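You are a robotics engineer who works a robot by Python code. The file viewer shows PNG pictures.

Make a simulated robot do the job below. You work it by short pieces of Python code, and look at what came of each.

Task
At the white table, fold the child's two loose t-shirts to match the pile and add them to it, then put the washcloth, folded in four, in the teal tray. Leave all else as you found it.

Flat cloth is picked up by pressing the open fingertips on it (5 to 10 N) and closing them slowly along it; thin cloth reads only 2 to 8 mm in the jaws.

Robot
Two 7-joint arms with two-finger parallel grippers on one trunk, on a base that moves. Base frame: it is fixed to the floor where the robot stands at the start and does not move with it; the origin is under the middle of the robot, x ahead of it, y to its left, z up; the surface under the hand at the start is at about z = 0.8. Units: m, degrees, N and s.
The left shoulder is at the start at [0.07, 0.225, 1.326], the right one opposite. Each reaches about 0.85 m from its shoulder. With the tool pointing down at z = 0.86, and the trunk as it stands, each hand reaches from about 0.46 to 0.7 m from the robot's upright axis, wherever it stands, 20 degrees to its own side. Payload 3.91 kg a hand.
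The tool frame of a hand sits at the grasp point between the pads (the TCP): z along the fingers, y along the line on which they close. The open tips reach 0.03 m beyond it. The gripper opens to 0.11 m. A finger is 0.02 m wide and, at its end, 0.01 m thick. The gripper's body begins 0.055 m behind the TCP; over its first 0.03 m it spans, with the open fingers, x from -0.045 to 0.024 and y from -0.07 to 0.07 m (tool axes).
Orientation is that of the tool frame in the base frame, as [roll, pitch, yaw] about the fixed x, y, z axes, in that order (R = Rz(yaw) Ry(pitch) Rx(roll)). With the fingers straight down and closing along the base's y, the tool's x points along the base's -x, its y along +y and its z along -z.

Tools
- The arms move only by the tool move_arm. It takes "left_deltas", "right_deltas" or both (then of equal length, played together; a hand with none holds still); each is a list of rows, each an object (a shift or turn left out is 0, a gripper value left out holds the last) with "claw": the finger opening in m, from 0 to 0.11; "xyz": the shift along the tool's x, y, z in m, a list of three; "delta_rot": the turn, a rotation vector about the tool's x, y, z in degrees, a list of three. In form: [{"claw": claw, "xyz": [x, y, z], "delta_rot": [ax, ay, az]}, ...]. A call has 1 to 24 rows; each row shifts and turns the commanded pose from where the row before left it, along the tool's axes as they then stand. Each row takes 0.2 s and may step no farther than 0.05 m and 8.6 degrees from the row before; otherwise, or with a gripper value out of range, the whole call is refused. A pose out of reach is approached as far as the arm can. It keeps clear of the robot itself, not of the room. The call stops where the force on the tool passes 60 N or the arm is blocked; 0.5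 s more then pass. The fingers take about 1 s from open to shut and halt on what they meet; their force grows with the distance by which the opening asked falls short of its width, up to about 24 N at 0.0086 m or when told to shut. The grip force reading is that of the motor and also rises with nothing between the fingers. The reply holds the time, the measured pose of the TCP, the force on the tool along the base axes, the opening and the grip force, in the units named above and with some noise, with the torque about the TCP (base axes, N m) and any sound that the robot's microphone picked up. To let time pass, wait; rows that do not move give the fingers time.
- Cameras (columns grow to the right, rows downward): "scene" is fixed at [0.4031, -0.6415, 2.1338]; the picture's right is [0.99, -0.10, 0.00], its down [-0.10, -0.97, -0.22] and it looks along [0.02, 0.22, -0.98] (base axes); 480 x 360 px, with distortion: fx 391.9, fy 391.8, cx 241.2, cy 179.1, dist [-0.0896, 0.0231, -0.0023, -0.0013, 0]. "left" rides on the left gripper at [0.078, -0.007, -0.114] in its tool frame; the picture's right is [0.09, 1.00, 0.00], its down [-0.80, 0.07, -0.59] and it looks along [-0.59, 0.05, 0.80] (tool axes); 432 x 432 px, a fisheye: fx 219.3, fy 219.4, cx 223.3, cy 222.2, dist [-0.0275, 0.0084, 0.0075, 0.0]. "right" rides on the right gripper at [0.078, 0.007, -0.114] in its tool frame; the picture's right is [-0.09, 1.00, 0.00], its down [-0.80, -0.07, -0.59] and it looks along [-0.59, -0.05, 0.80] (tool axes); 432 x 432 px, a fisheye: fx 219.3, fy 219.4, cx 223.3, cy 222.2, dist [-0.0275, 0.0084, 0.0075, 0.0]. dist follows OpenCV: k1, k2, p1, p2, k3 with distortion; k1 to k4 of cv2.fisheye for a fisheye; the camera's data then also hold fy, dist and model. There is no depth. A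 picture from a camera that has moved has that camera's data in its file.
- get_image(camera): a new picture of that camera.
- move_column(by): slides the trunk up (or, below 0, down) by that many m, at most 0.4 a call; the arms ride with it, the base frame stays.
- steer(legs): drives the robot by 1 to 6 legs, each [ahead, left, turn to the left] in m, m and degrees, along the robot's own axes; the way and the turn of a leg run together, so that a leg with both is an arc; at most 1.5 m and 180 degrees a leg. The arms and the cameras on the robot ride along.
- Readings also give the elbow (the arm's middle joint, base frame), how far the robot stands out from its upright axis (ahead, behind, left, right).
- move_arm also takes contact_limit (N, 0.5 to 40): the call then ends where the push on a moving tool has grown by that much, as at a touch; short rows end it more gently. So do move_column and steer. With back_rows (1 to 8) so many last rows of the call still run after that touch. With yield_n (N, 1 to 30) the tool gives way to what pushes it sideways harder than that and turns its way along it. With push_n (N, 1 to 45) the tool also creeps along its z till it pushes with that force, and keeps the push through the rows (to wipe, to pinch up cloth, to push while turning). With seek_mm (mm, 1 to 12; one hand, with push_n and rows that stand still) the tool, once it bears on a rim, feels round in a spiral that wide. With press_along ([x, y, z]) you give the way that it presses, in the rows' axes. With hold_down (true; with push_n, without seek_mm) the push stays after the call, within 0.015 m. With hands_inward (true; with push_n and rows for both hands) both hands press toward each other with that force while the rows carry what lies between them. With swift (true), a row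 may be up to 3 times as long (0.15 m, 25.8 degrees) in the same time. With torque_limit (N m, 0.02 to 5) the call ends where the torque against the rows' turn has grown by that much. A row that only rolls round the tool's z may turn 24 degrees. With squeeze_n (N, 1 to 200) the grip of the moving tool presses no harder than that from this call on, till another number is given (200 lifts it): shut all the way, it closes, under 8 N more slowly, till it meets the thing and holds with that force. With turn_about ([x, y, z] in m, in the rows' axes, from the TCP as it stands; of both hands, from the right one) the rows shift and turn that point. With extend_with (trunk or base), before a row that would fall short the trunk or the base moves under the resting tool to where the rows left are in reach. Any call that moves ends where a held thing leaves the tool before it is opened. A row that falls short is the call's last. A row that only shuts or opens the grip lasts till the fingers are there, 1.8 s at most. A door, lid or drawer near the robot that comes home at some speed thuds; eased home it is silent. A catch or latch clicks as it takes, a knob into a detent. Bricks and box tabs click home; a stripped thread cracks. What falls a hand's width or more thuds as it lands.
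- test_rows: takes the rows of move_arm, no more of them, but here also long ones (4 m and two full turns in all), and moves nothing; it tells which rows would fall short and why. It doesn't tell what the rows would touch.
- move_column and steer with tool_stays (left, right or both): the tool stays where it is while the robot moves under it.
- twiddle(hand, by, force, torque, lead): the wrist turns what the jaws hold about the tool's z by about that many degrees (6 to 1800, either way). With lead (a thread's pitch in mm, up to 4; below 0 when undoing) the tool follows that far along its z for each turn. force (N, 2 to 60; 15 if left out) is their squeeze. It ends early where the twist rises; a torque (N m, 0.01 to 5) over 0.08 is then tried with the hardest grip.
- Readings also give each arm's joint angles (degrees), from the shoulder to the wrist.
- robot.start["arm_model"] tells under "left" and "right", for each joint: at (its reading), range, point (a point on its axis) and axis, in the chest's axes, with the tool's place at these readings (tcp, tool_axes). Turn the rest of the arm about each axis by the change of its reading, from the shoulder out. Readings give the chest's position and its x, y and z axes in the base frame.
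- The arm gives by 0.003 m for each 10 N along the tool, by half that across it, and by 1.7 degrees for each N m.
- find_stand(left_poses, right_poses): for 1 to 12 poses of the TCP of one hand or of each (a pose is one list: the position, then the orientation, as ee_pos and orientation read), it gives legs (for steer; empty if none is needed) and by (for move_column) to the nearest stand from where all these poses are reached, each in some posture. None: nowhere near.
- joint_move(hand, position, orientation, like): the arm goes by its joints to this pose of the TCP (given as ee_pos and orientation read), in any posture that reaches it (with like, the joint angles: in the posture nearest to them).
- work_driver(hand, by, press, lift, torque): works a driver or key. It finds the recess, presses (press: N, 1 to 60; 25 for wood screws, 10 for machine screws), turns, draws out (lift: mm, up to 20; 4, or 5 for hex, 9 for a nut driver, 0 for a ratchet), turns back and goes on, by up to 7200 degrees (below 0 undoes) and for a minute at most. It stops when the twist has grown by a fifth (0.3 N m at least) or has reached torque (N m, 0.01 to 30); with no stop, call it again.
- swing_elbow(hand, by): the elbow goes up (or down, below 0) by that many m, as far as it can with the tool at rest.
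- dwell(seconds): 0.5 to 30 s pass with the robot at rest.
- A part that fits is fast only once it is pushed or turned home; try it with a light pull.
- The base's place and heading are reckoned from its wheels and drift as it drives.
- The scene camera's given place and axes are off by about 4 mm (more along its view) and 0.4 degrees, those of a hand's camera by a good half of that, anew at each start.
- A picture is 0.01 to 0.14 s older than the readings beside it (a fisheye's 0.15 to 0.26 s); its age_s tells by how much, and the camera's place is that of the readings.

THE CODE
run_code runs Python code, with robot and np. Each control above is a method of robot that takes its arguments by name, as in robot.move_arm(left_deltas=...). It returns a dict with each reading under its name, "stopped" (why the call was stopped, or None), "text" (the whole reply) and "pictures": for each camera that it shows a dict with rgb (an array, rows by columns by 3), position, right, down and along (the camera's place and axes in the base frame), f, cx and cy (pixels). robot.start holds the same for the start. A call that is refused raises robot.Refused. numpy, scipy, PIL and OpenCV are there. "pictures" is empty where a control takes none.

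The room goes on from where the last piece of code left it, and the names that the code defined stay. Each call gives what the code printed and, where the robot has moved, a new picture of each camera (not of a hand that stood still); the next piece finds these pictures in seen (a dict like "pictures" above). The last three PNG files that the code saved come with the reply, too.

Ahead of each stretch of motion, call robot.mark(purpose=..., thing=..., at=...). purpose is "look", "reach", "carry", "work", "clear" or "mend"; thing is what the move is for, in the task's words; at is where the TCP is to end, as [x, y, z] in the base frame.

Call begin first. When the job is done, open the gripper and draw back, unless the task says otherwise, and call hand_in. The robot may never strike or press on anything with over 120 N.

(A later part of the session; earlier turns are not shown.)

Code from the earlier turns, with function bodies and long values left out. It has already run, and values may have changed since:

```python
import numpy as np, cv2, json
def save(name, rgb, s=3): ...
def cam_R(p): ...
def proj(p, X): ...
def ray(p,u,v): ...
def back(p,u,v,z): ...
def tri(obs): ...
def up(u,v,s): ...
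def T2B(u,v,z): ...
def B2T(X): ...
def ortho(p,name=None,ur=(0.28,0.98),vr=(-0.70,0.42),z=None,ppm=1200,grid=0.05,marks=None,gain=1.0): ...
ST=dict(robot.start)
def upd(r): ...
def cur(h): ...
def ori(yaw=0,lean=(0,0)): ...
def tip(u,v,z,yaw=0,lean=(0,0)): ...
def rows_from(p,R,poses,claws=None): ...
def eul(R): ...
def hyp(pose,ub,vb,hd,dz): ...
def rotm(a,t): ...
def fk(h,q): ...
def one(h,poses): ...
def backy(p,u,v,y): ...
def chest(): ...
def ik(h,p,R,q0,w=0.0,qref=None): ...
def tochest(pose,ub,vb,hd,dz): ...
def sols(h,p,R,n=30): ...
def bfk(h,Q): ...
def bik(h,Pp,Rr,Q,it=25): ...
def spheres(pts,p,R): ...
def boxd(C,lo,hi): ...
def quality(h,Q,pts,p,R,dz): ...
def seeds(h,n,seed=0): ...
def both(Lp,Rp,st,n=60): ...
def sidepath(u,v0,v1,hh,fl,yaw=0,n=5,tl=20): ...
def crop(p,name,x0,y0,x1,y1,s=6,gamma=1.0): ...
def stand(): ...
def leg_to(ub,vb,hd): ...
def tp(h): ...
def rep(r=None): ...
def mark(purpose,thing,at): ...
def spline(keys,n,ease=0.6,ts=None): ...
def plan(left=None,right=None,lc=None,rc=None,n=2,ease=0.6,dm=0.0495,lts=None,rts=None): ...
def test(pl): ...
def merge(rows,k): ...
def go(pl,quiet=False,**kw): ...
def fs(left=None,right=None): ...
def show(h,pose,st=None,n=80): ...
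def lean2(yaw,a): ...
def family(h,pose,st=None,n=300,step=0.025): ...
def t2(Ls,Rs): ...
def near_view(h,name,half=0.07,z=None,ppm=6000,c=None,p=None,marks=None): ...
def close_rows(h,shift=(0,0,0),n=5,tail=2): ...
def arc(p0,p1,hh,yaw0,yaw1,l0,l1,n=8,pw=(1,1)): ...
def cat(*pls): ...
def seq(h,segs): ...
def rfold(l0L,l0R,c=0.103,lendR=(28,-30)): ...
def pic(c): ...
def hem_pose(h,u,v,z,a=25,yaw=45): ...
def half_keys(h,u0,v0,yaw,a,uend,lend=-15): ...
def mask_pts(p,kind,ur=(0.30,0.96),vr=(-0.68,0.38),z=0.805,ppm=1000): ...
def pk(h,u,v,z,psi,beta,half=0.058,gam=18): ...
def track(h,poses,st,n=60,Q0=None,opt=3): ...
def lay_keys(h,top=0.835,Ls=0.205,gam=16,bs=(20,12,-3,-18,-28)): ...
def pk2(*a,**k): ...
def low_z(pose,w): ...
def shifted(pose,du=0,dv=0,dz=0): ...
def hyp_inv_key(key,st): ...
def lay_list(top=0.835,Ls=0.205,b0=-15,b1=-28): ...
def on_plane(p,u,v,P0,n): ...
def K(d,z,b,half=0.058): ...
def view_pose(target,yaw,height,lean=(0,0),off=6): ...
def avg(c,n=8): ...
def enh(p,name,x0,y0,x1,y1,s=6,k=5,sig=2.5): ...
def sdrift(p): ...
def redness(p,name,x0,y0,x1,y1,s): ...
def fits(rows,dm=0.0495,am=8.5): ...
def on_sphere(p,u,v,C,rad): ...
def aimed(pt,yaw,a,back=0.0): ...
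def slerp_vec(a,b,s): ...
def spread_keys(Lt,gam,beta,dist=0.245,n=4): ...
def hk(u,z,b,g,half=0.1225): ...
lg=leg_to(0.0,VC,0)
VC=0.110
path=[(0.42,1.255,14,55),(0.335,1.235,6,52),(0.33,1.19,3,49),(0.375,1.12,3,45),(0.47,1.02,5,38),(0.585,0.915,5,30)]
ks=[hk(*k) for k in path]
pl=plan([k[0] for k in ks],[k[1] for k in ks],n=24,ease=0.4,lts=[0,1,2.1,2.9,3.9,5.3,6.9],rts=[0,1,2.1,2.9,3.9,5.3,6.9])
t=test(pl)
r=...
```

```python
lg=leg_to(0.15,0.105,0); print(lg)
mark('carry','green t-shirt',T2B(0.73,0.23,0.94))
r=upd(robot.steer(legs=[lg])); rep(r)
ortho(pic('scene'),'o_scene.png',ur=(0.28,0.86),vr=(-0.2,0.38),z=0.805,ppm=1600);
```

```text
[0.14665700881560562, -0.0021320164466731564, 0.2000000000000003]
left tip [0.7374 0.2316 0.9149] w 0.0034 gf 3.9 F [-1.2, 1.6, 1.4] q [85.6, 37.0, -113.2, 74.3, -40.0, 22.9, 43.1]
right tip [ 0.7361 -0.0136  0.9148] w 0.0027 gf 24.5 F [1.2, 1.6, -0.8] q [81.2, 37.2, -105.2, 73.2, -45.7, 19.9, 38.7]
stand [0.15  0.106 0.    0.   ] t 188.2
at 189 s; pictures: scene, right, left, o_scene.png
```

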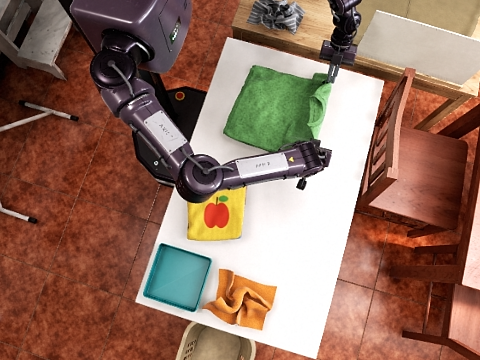

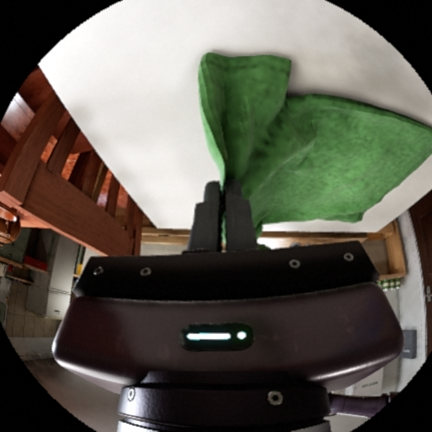

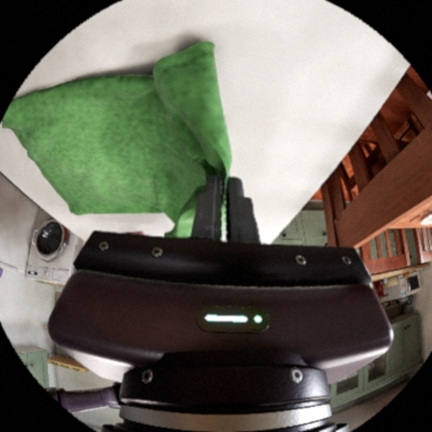

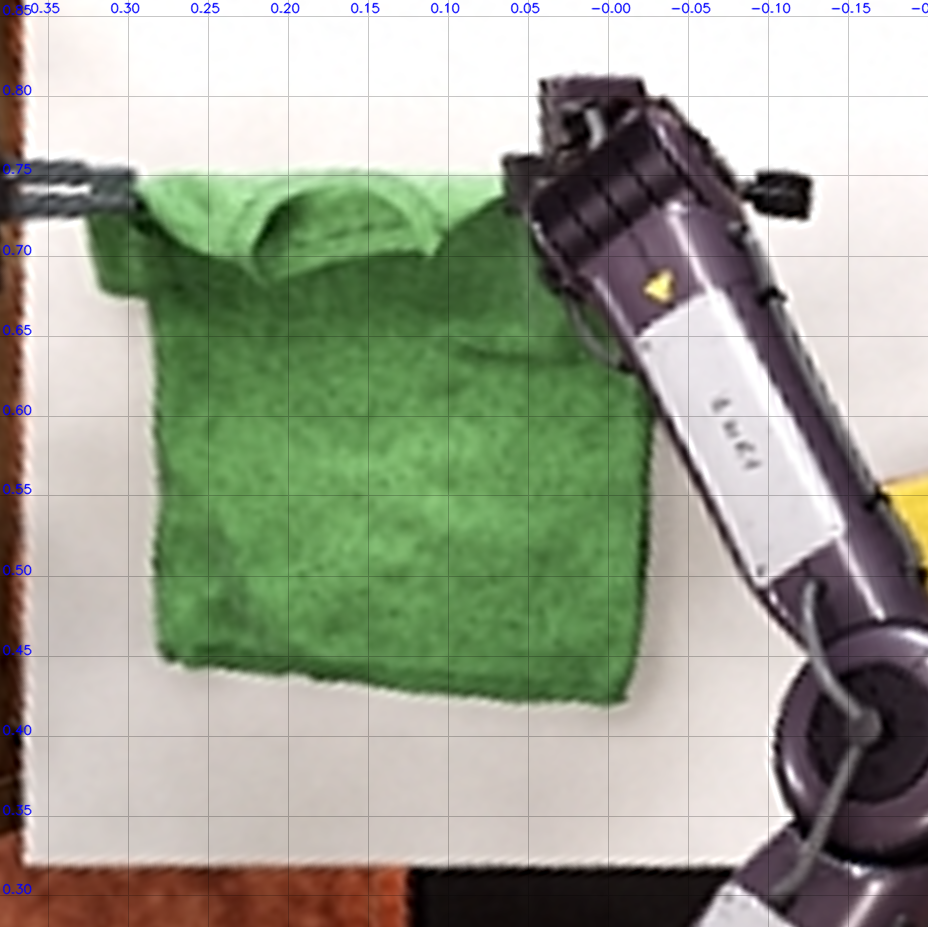

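```python
def hk2(u,z,b,g,half,psi=0,v=0.109): return [pk(h,u,v,z,psi,b,half=half,gam=g) for h in('left','right')]
for b in (-8,-3,2):
    ks=[hk2(0.763,0.865,b/2+2,30,0.124,-1),hk2(0.782,0.820,b,30,0.126,-2)]
    pl=plan([k[0] for k in ks],[k[1] for k in ks],n=7); t=test(pl); print(b,t)
    if 'every' in t[1]:
        mark('carry','green t-shirt',ks[-1][0][0]); r=go(pl)
        ortho(pic('scene'),'o_scene.png',ur=(0.33,0.90),vr=(-0.2,0.38),z=0.805,ppm=1600);
        crop(pic('left'),'c1.png',40,40,330,260,4,0.7); crop(pic('right'),'c2.png',130,40,420,260,4,0.7)
        break
```

```text
-8 (7, 'left hand would fall short: row 7 (row 7: joint 3, 4 at its end (1 is at the shoulder); short by 0.01 m and 1.0 degrees; the last pose is in reach with the trunk moved by -0.05 m; with extend_with the robot looks for a place from which the rows are in reach)')
-3 (7, 'every row is in reach')
NOTE ["left joints allow a turn about the tool's z of: [240.0, -120.0]", "right joints allow a turn about the tool's z of: [140.0, -240.0]"]
left tip [0.7896 0.2345 0.8184] w 0.0034 gf 3.4 F [-0.9, 0.7, 1.1] q [66.4, 2.1, -137.5, 8.1, -23.6, 63.5, 51.3]
right tip [ 0.7782 -0.0167  0.821 ] w 0.0027 gf 23.4 F [-0.4, 2.3, -1.2] q [70.3, 8.4, -119.2, 21.4, -42.7, 47.4, 35.5]
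stand [0.15  0.106 0.    0.001] t 191.7
at 192 s; pictures: scene, right, left, o_scene.png, c1.png, c2.png
```

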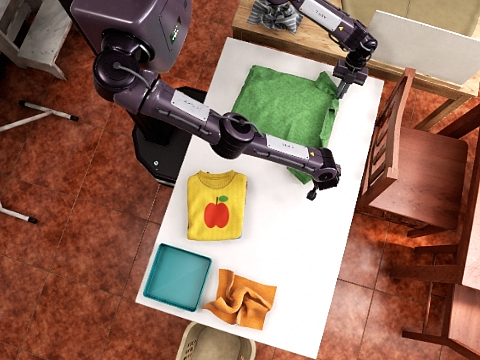

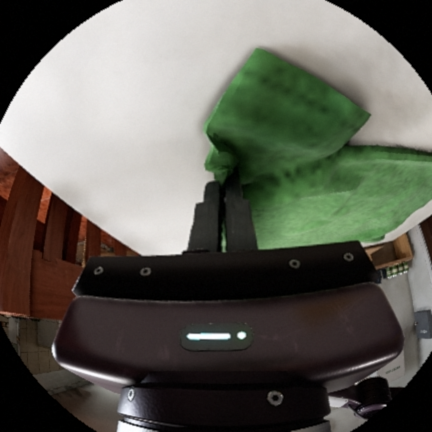

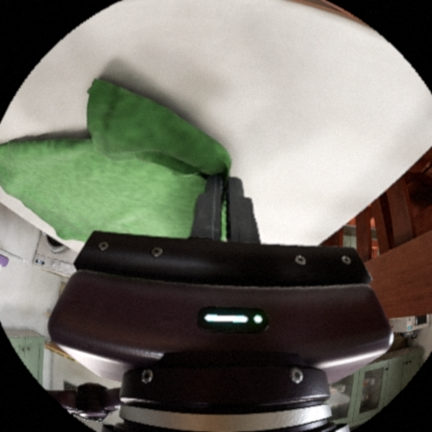

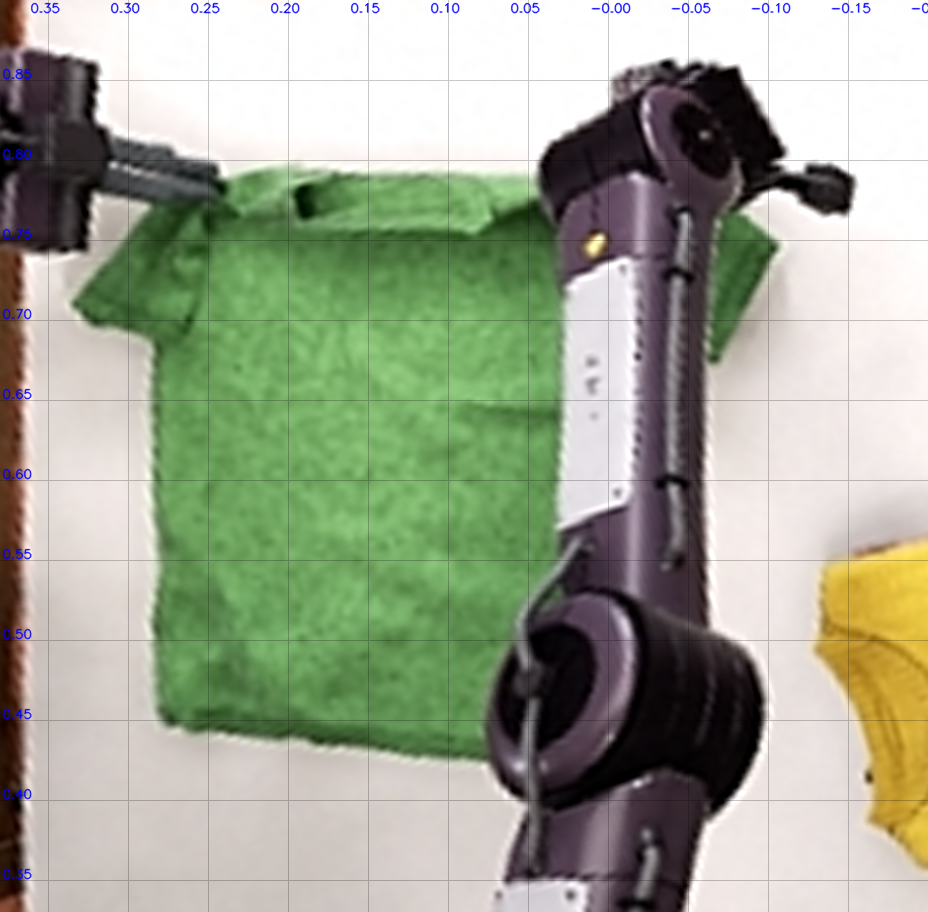

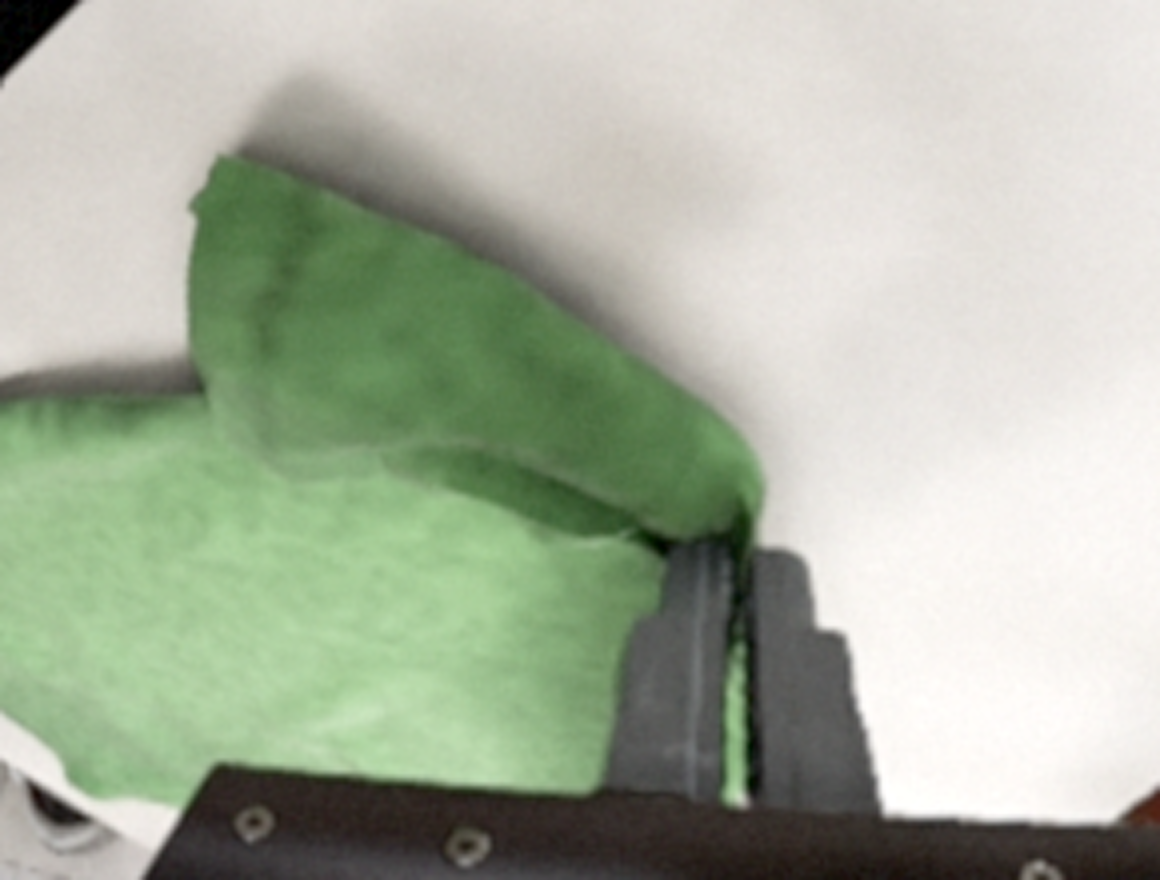

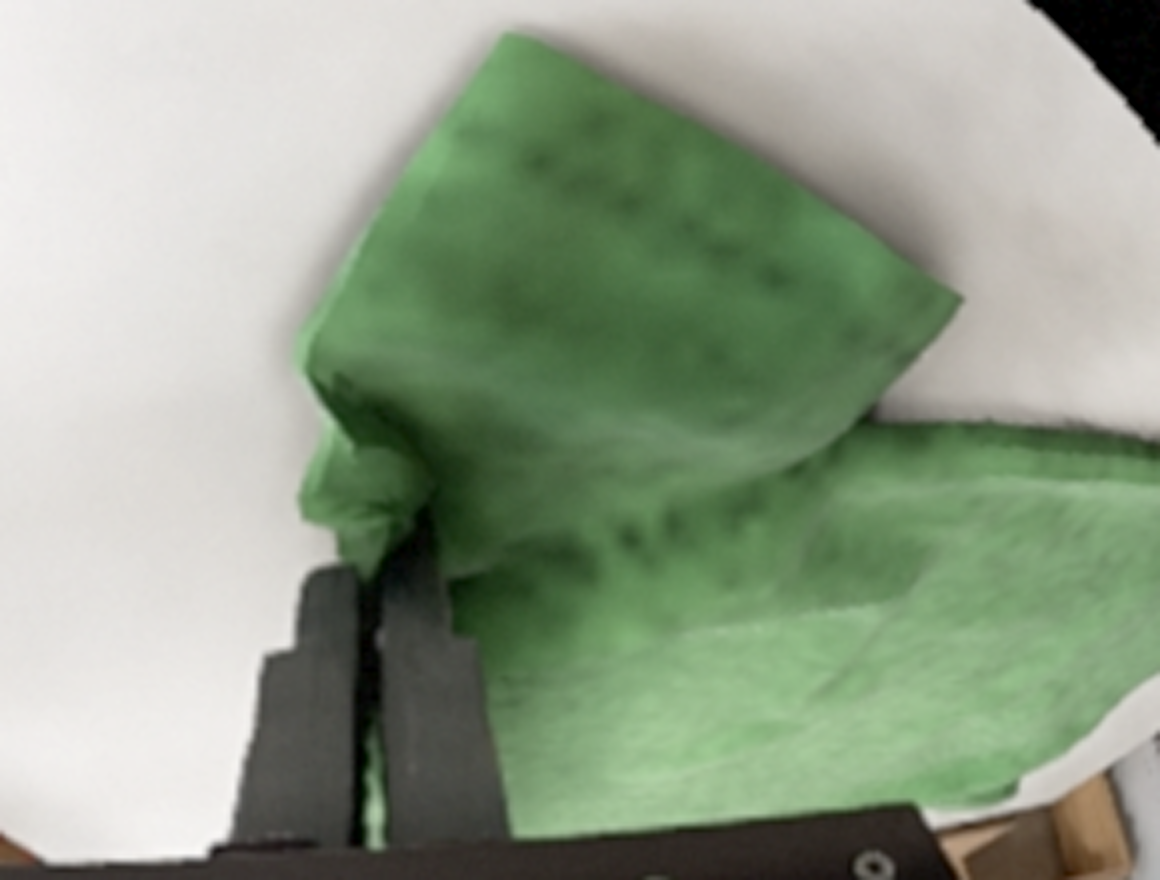

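```python
A_=hk2(0.789,0.818,2,30,0.127,-2); B_=hk2(0.825,0.820,16,30,0.131,-2); C_=hk2(0.825,0.865,22,28,0.13,-2); D_=hk2(0.76,0.89,22,26,0.125,-2)
pl={h+'_deltas':seq(h,[([A_[i]],4,0.02,0),([B_[i]],4,0.02,0),([C_[i],D_[i]],5,0.02,0.3)]) for i,h in enumerate(('left','right'))}
print([fits(v) for v in pl.values()]); t=test(pl); print(t)
if 'every' in t[1]:
    mark('clear','green t-shirt',D_[0][0]); r=go(pl)
    ortho(pic('scene'),'o_scene.png',ur=(0.33,0.90),vr=(-0.2,0.38),z=0.805,ppm=1600);
    GL=avg('left',4); GR=avg('right',4)
    crop(GL,'c1.png',40,40,330,260,4,0.7); crop(GR,'c2.png',130,40,420,260,4,0.7)
```

```text
[True, True]
(13, 'every row is in reach')
NOTE ["left joints allow a turn about the tool's z of: [220.0, -220.0]", "right joints allow a turn about the tool's z of: [220.0, -230.0]"]
left tip [0.7603 0.2346 0.892 ] w 0.0201 gf 0.1 F [0.0, 0.1, -0.3] q [79.6, 41.1, -110.6, 80.3, -28.8, 5.3, 33.6]
right tip [ 0.7545 -0.0156  0.8905] w 0.0198 gf 0.1 F [-0.7, 1.1, -2.0] q [72.8, 42.6, -100.4, 82.3, -33.5, -1.3, 32.1]
stand [0.15  0.106 0.    0.001] t 196.2
at 196 s; pictures: scene, right, left, o_scene.png, c1.png, c2.png
```

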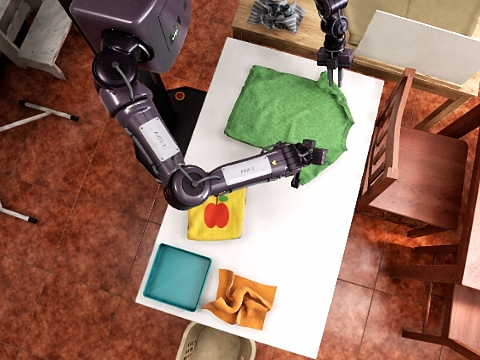

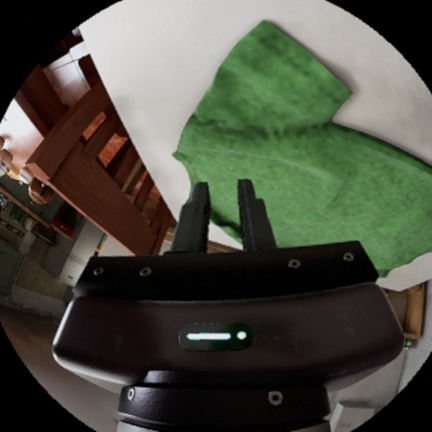

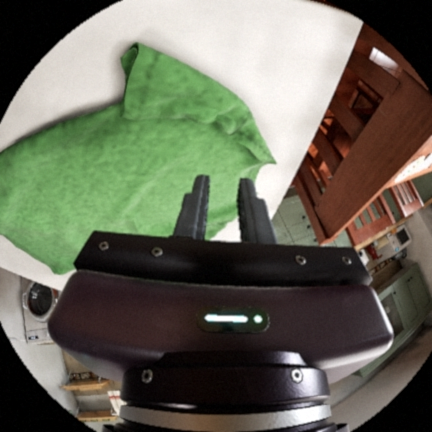

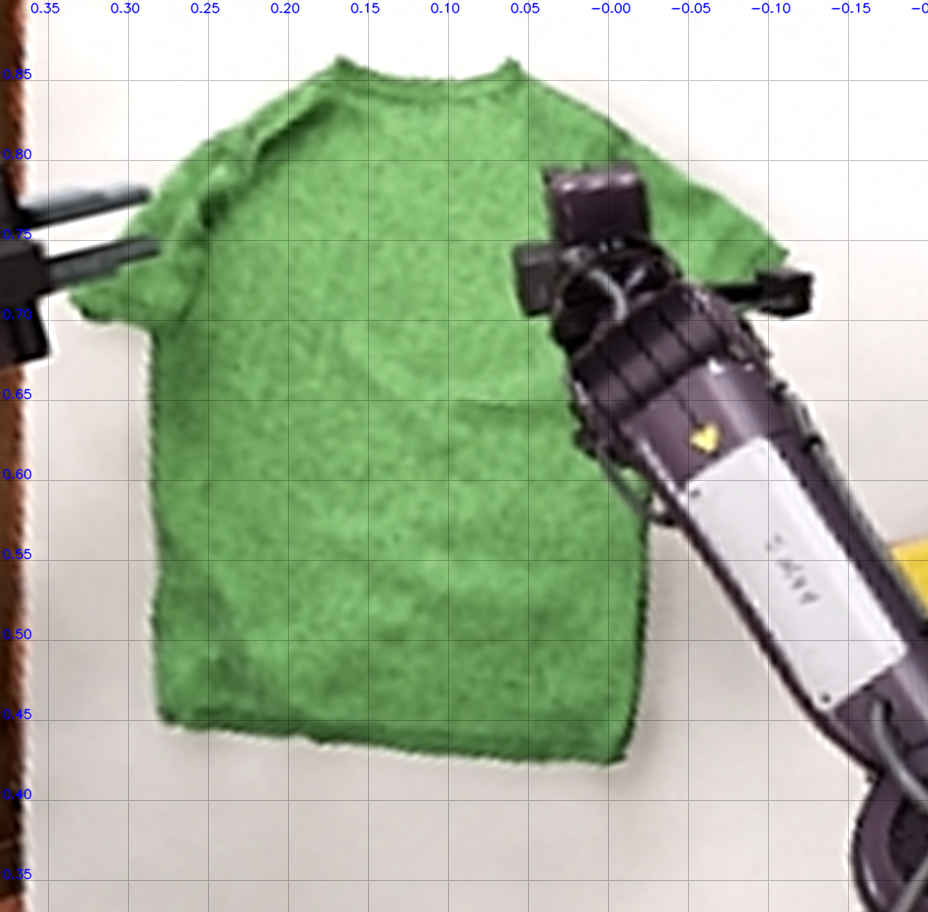

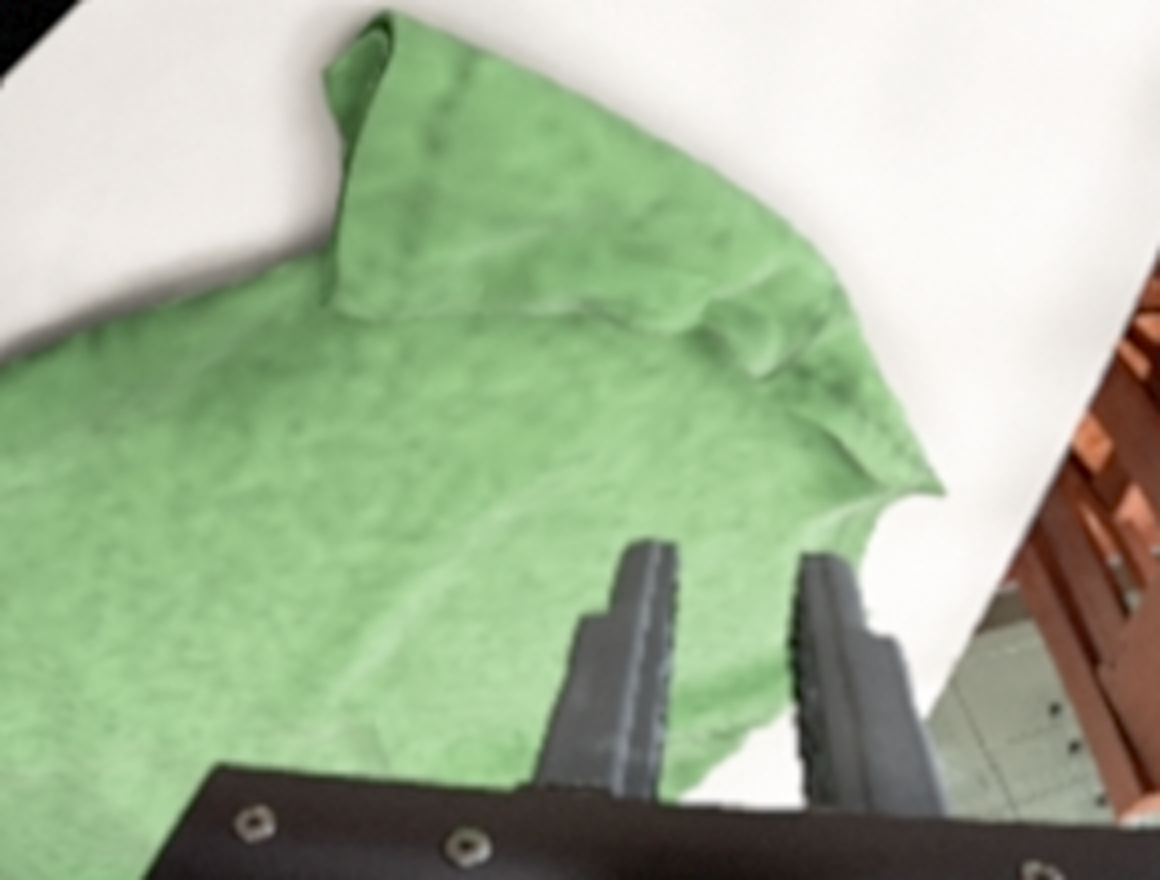

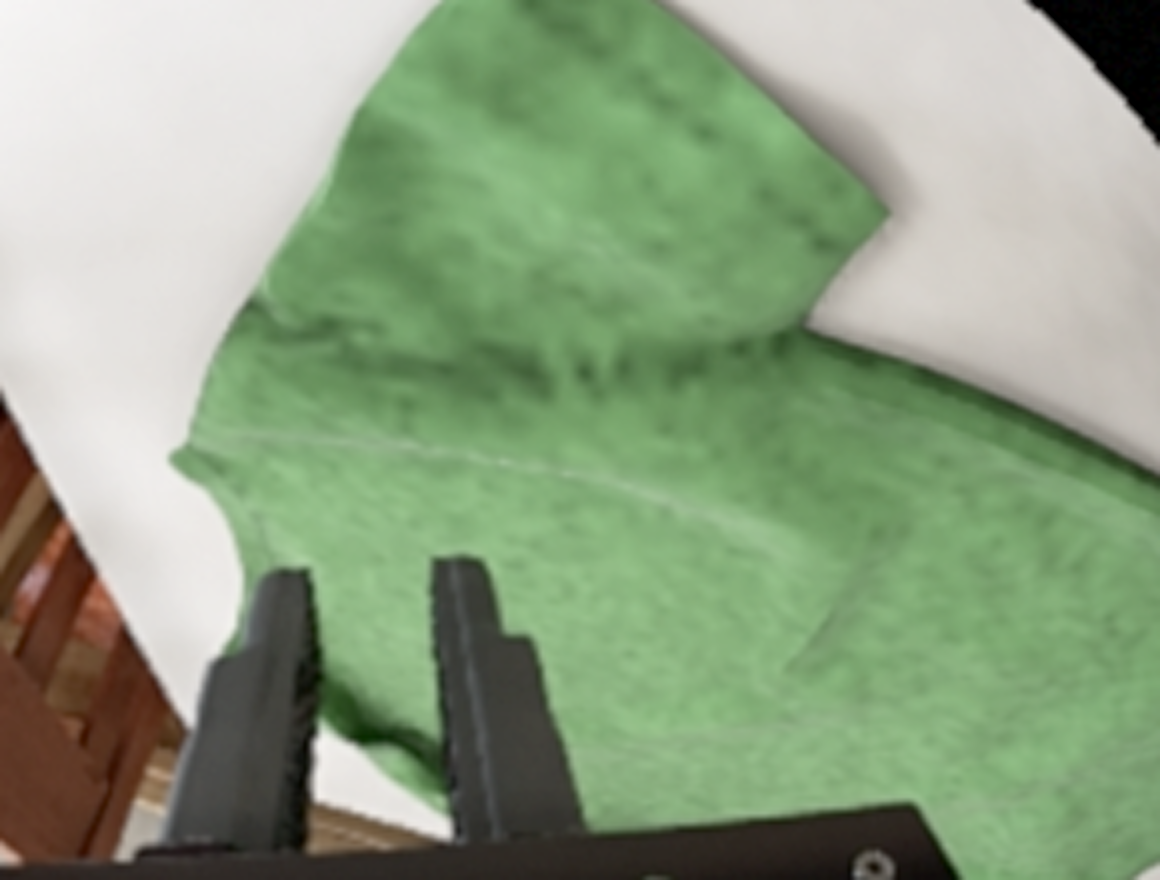

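```python
Lpre=tip(0.708,0.265,0.855,-5,(12,0)); Rpre=tip(0.477,0.268,0.835,88,(0,12))
for Rm in ([tip(0.60,0.03,0.91,88,(18,28)),tip(0.49,0.19,0.885,88,(6,22))],[tip(0.55,0.0,0.91,88,(10,30)),tip(0.47,0.17,0.885,88,(0,28))]):
    pl=plan([tip(0.725,0.255,0.885,-45,(18,-14)),Lpre],Rm+[Rpre],0.04,0.03,n=14); t=test(pl); print(t)
    if 'every' in t[1]:
        mark('reach','green t-shirt',Lpre[0]); r=go(pl)
        GL2=avg('left',6); GR2=avg('right',6)
        crop(GL2,'c1.png',100,60,360,260,4,0.7); crop(GR2,'c2.png',40,0,360,260,3.5,0.7)
        ortho(pic('scene'),'o_scene.png',ur=(0.33,0.90),vr=(-0.2,0.38),z=0.805,ppm=1600);
        break
```

```text
(15, 'every row is in reach')
NOTE ["left joints allow a turn about the tool's z of: [320.0, -160.0]", "right joints allow a turn about the tool's z of: [120.0, -160.0]"]
left tip [0.7092 0.2646 0.8549] w 0.0403 gf 0.0 F [-1.1, 0.8, -0.6] q [70.4, 32.4, -94.9, 78.7, -62.0, -21.9, 126.9]
right tip [0.4797 0.2685 0.833 ] w 0.0296 gf 0.0 F [0.0, -0.1, -0.3] q [61.9, -4.3, -100.5, 79.4, -63.3, -24.3, 79.9]
stand [0.15  0.106 0.    0.001] t 200.2
at 200 s; pictures: scene, right, left, c1.png, c2.png, o_scene.png
```

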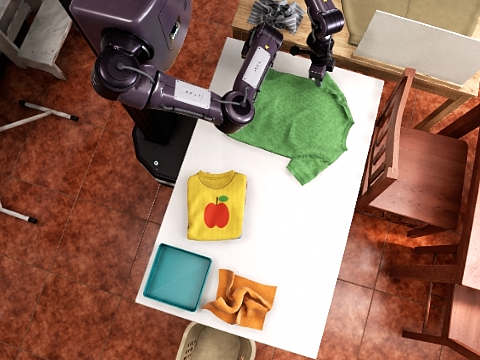

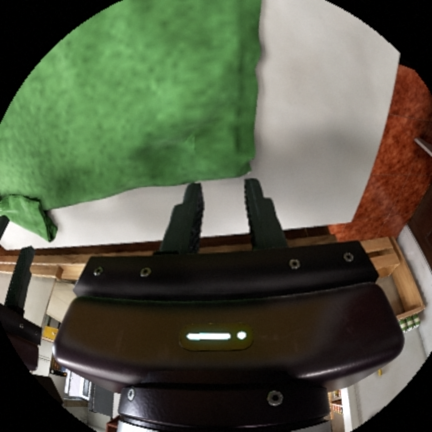

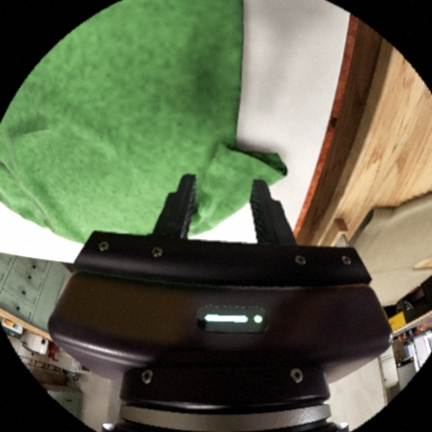

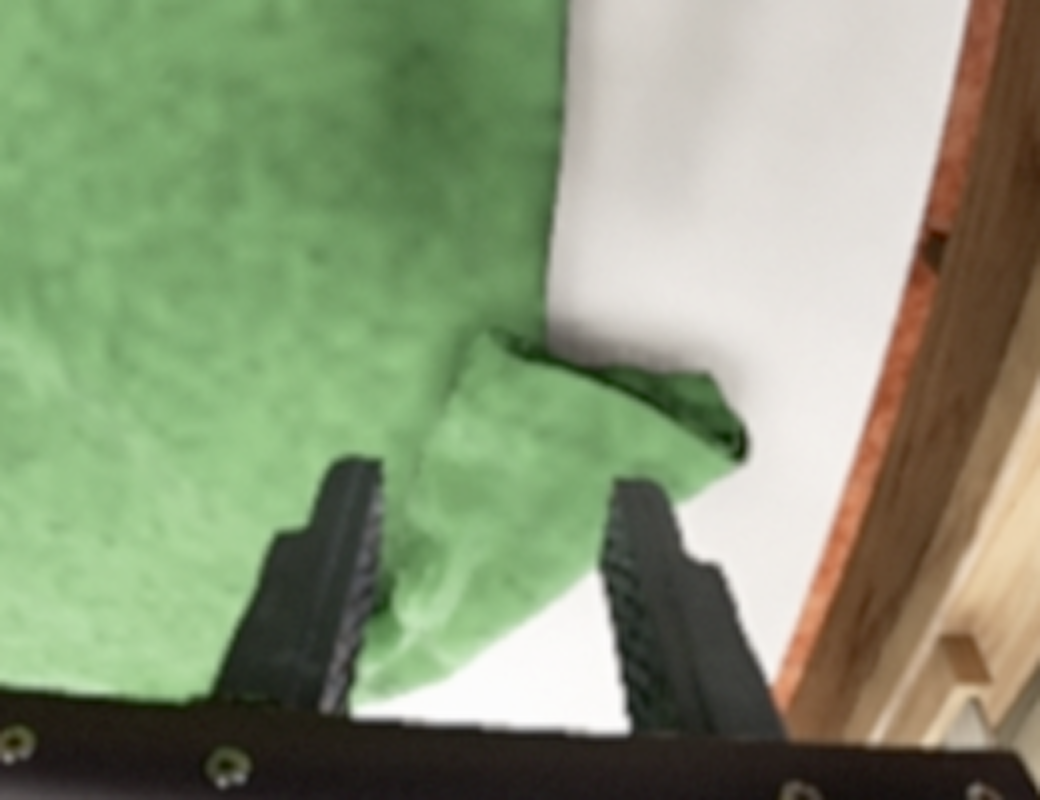

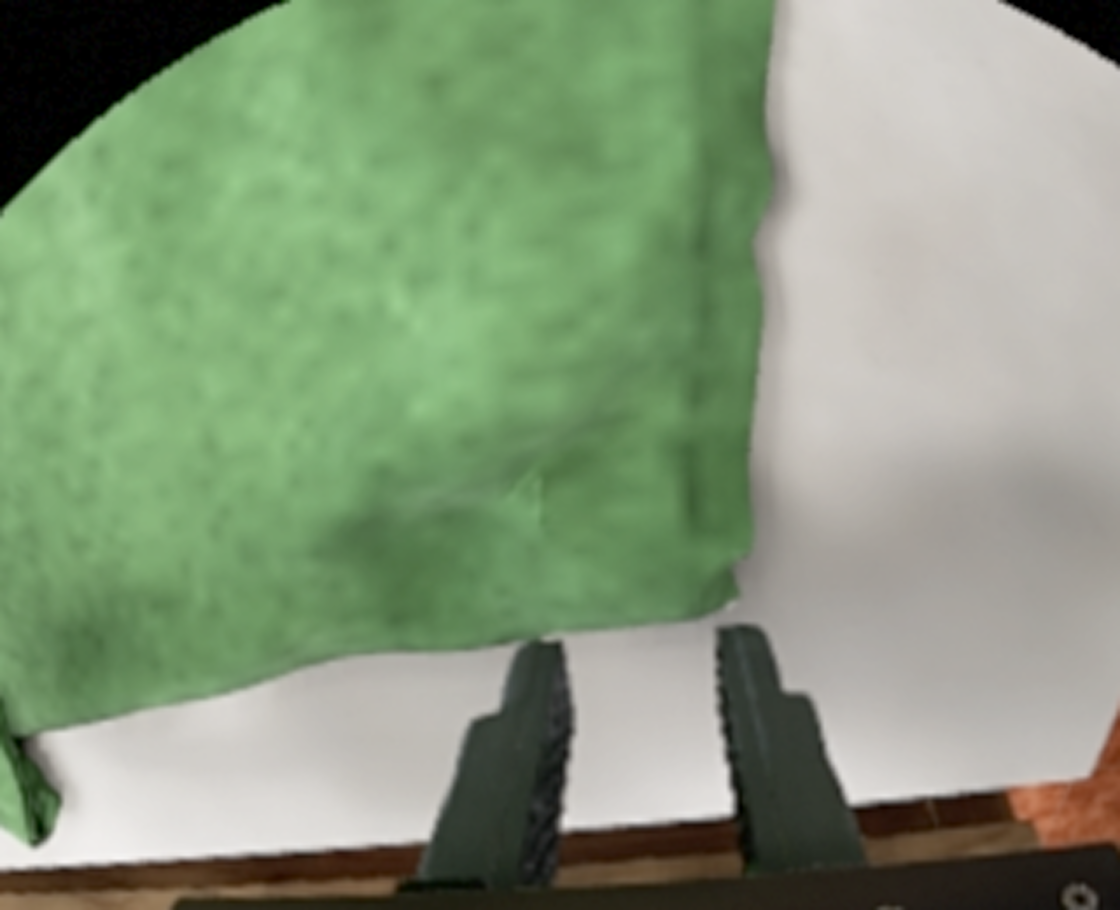

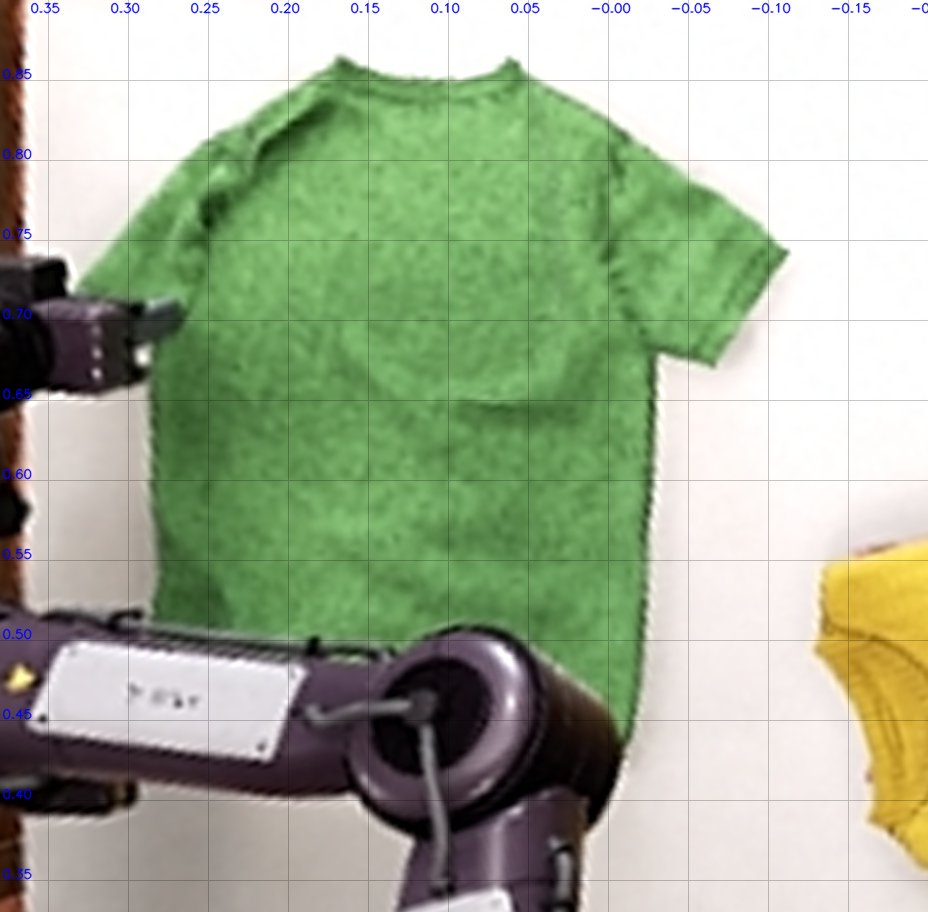

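```python
for nm,a,b in (('cuff corner',(123.5,116),(222.2,142.7)),('fold',(136.5,42.5),(286.5,170))):
    X,e=tri([(GL,*a),(GL2,*b)]); print(nm,B2T(X).round(4),np.round(e,4))
near_view('left','nl.png',z=0.812,p=GL2); near_view('right','nr.png',z=0.805,p=GR2)
ortho(GR2,'o_right.png',ur=(0.40,0.76),vr=(0.05,0.37),z=0.804,ppm=2400);
```

```text
cuff corner [0.6951 0.2642 0.8031] [0.0009 0.0009]
fold [0.7199 0.3279 0.8072] [0.0008 0.0008]
at 200 s; pictures: nl.png, nr.png, o_right.png
```

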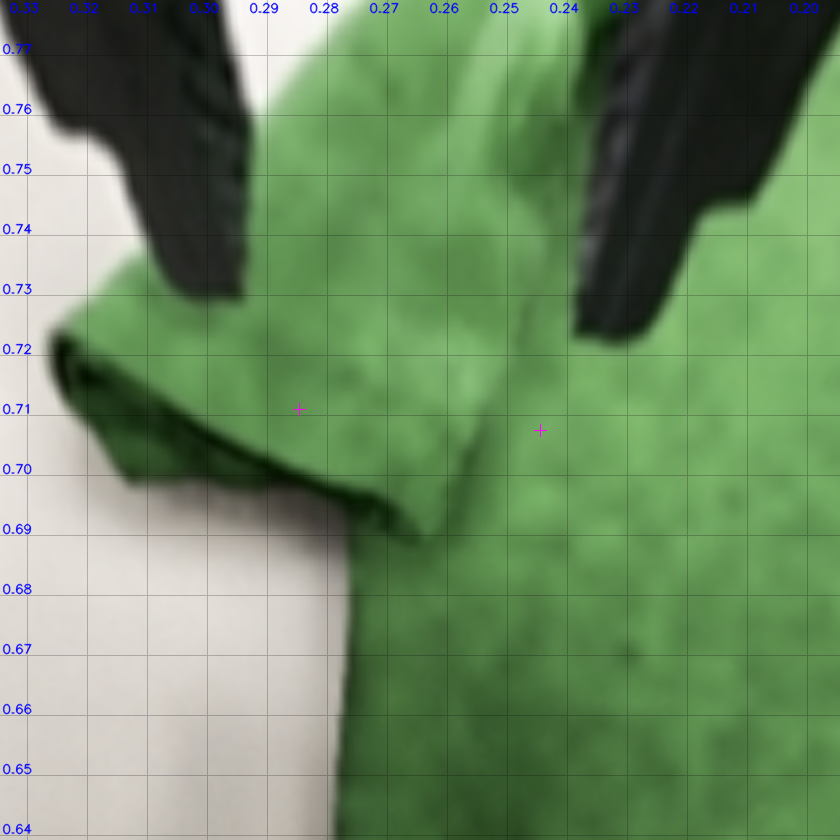

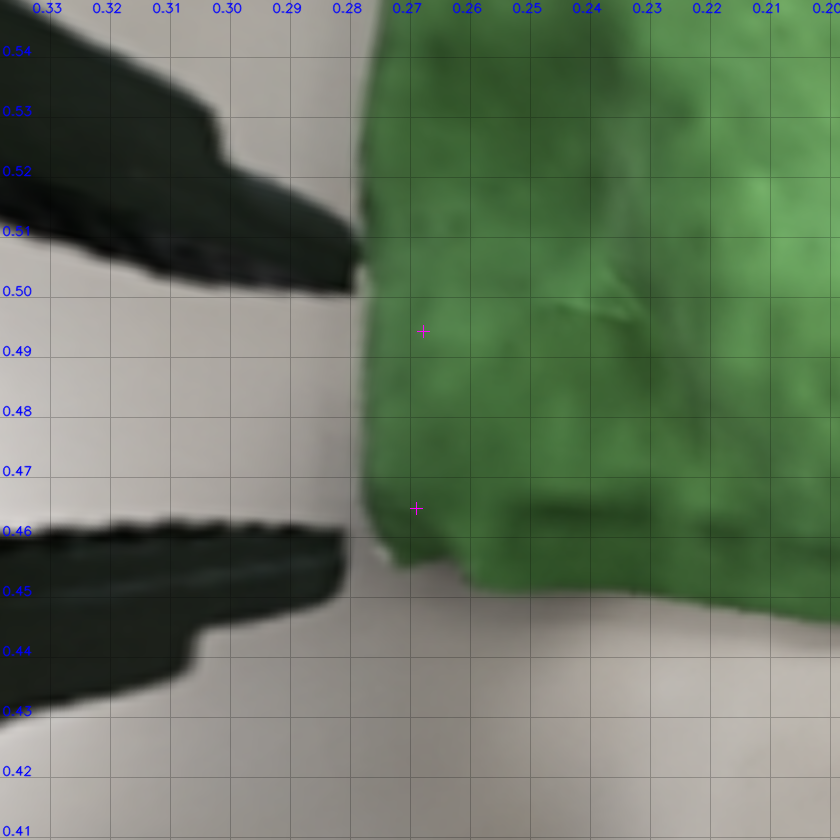

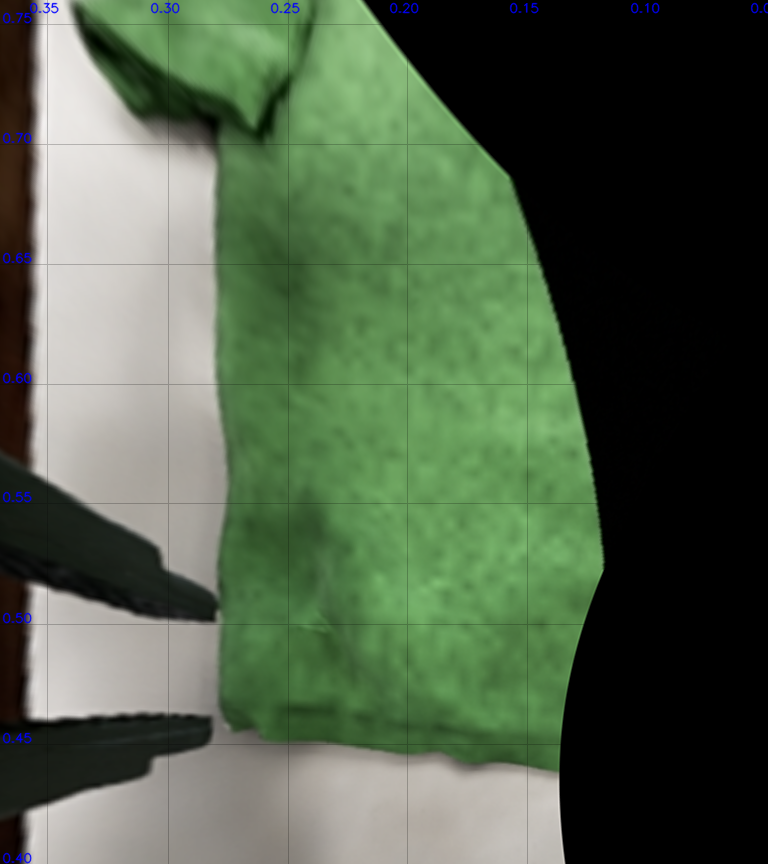

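```python
Lg=tip(0.711,0.268,0.8072,-22,lean2(-22,8)); Rg=tip(0.482,0.2695,0.802,88,(0,12))
mark('reach','green t-shirt',Lg[0])
pl={'left_deltas':seq('left',[([shifted(Lg,0,0,0.015)],3,0.028,0.2),([Lg],2,0.028,0.5)]),'right_deltas':seq('right',[([shifted(Rg,0,0,0.008)],3,0.03,0.2),([Rg],2,0.03,0.5)])}
r=go(pl)
mark('work','green t-shirt',Lg[0])
r=go({'left_deltas':close_rows('left',(0.002,0.004,0),4,0),'right_deltas':close_rows('right',(0.011,0,0),4,0)})
crop(pic('left'),'c1.png',130,110,330,260,5,0.7); crop(pic('right'),'c2.png',130,110,330,260,5,0.7)
```

```text
NOTE ["left joints allow a turn about the tool's z of: [300.0, -180.0]", "right joints allow a turn about the tool's z of: [140.0, -130.0]"]
left tip [0.71   0.2676 0.8075] w 0.0281 gf 0.1 F [-0.2, 0.9, 1.0] q [68.3, 28.0, -98.6, 66.4, -57.2, -11.9, 104.4]
right tip [0.4816 0.2695 0.8048] w 0.0296 gf 0.2 F [-0.1, 0.8, 5.1] q [59.6, -5.4, -102.7, 74.4, -59.2, -23.8, 75.2]
stand [0.15  0.106 0.    0.001] t 201.6
NOTE ["left joints allow a turn about the tool's z of: [300.0, -180.0]", "right joints allow a turn about the tool's z of: [140.0, -130.0]"]
left tip [0.7128 0.2719 0.8076] w 0.0034 gf 7.1 F [-1.0, 0.7, 0.0] q [68.4, 28.0, -98.7, 65.9, -57.2, -11.8, 103.9]
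right tip [0.4921 0.2709 0.8047] w 0.0034 gf 5.6 F [0.4, 0.5, 6.5] q [60.0, -6.1, -102.2, 72.1, -59.6, -22.4, 73.8]
stand [0.15  0.106 0.    0.001] t 203.4
at 203 s; pictures: scene, right, left, c1.png, c2.png
```

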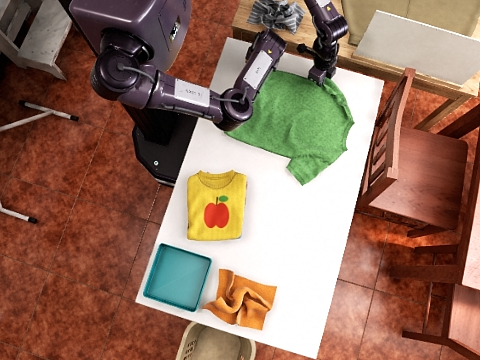

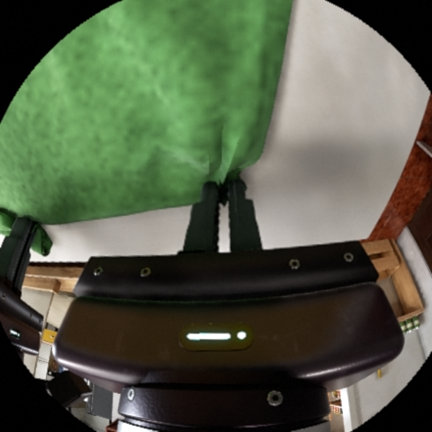

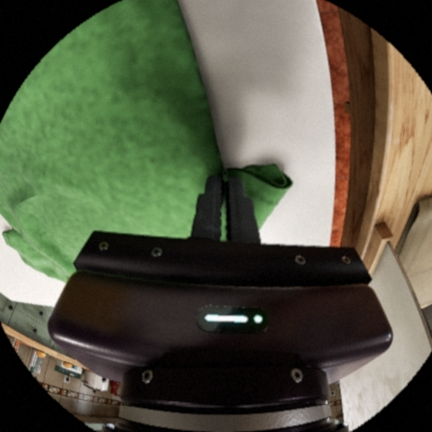

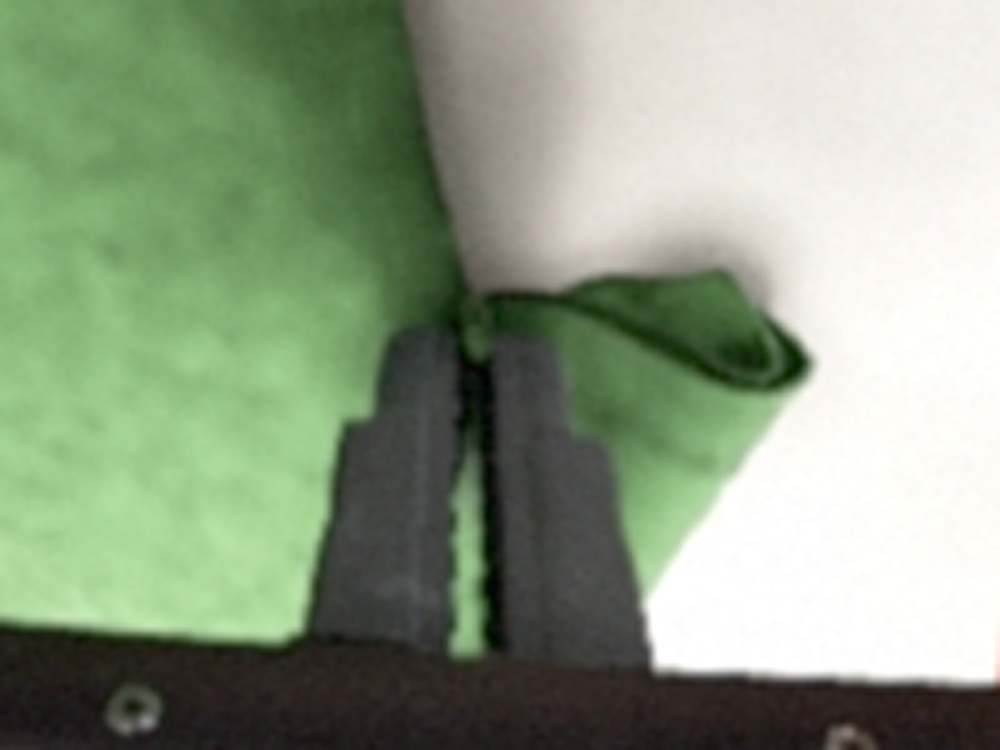

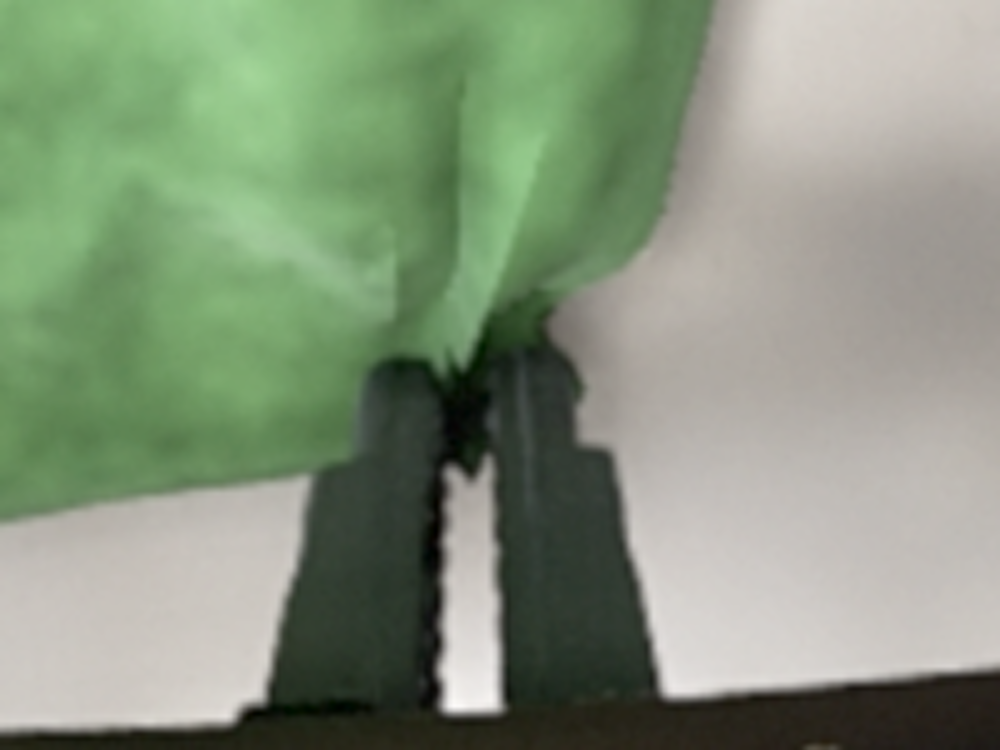

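```python
for yend,lend in ((45,(25,12)),(30,(28,8)),(15,(28,5))):
    Lk=[tip(0.735,0.285,0.865,-10,(10,-3)),tip(0.758,0.235,0.908,yend*0.25,(15,0)),tip(0.760,0.16,0.89,yend*0.65,(21,lend[1]*0.6)),tip(0.755,0.097,0.832,yend,lend)]
    Rk=[tip(0.490,0.262,0.818,88,(0,16)),tip(0.488,0.238,0.838,88,(0,28)),tip(0.487,0.217,0.844,88,(0,42)),tip(0.486,0.199,0.840,88,(0,52))]
    pl=plan(Lk,Rk,0.0,0.0,n=15,lts=np.arange(5),rts=np.arange(5),ease=0.4); t=test(pl); print(t)
    if 'every' in t[1]:
        mark('work','green t-shirt',Lk[-1][0]); r=go(pl)
        ortho(pic('scene'),'o_scene.png',ur=(0.33,0.90),vr=(-0.2,0.38),z=0.805,ppm=1600);
        GL=pic('left'); crop(GL,'c1.png',60,20,380,260,3.5,0.7); ortho(GL,'o_left.png',ur=(0.50,0.90),vr=(-0.05,0.30),z=0.808,ppm=2200)
        break
```

```text
(15, 'every row is in reach')
NOTE ["left joints allow a turn about the tool's z of: [360.0, -110.0]", "right joints allow a turn about the tool's z of: [180.0, -240.0]"]
left tip [0.7547 0.0971 0.8319] w 0.0034 gf 6.5 F [-0.1, 0.0, -0.3] q [56.7, -2.5, -78.4, 47.0, -53.8, -56.7, 162.0]
right tip [0.4853 0.1978 0.8371] w 0.0027 gf 4.0 F [0.4, 1.3, 0.2] q [50.6, 35.1, -104.0, 98.9, -14.2, -1.0, 43.6]
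stand [0.15  0.106 0.    0.   ] t 207.6
at 208 s; pictures: scene, right, left, o_scene.png, c1.png, o_left.png
```

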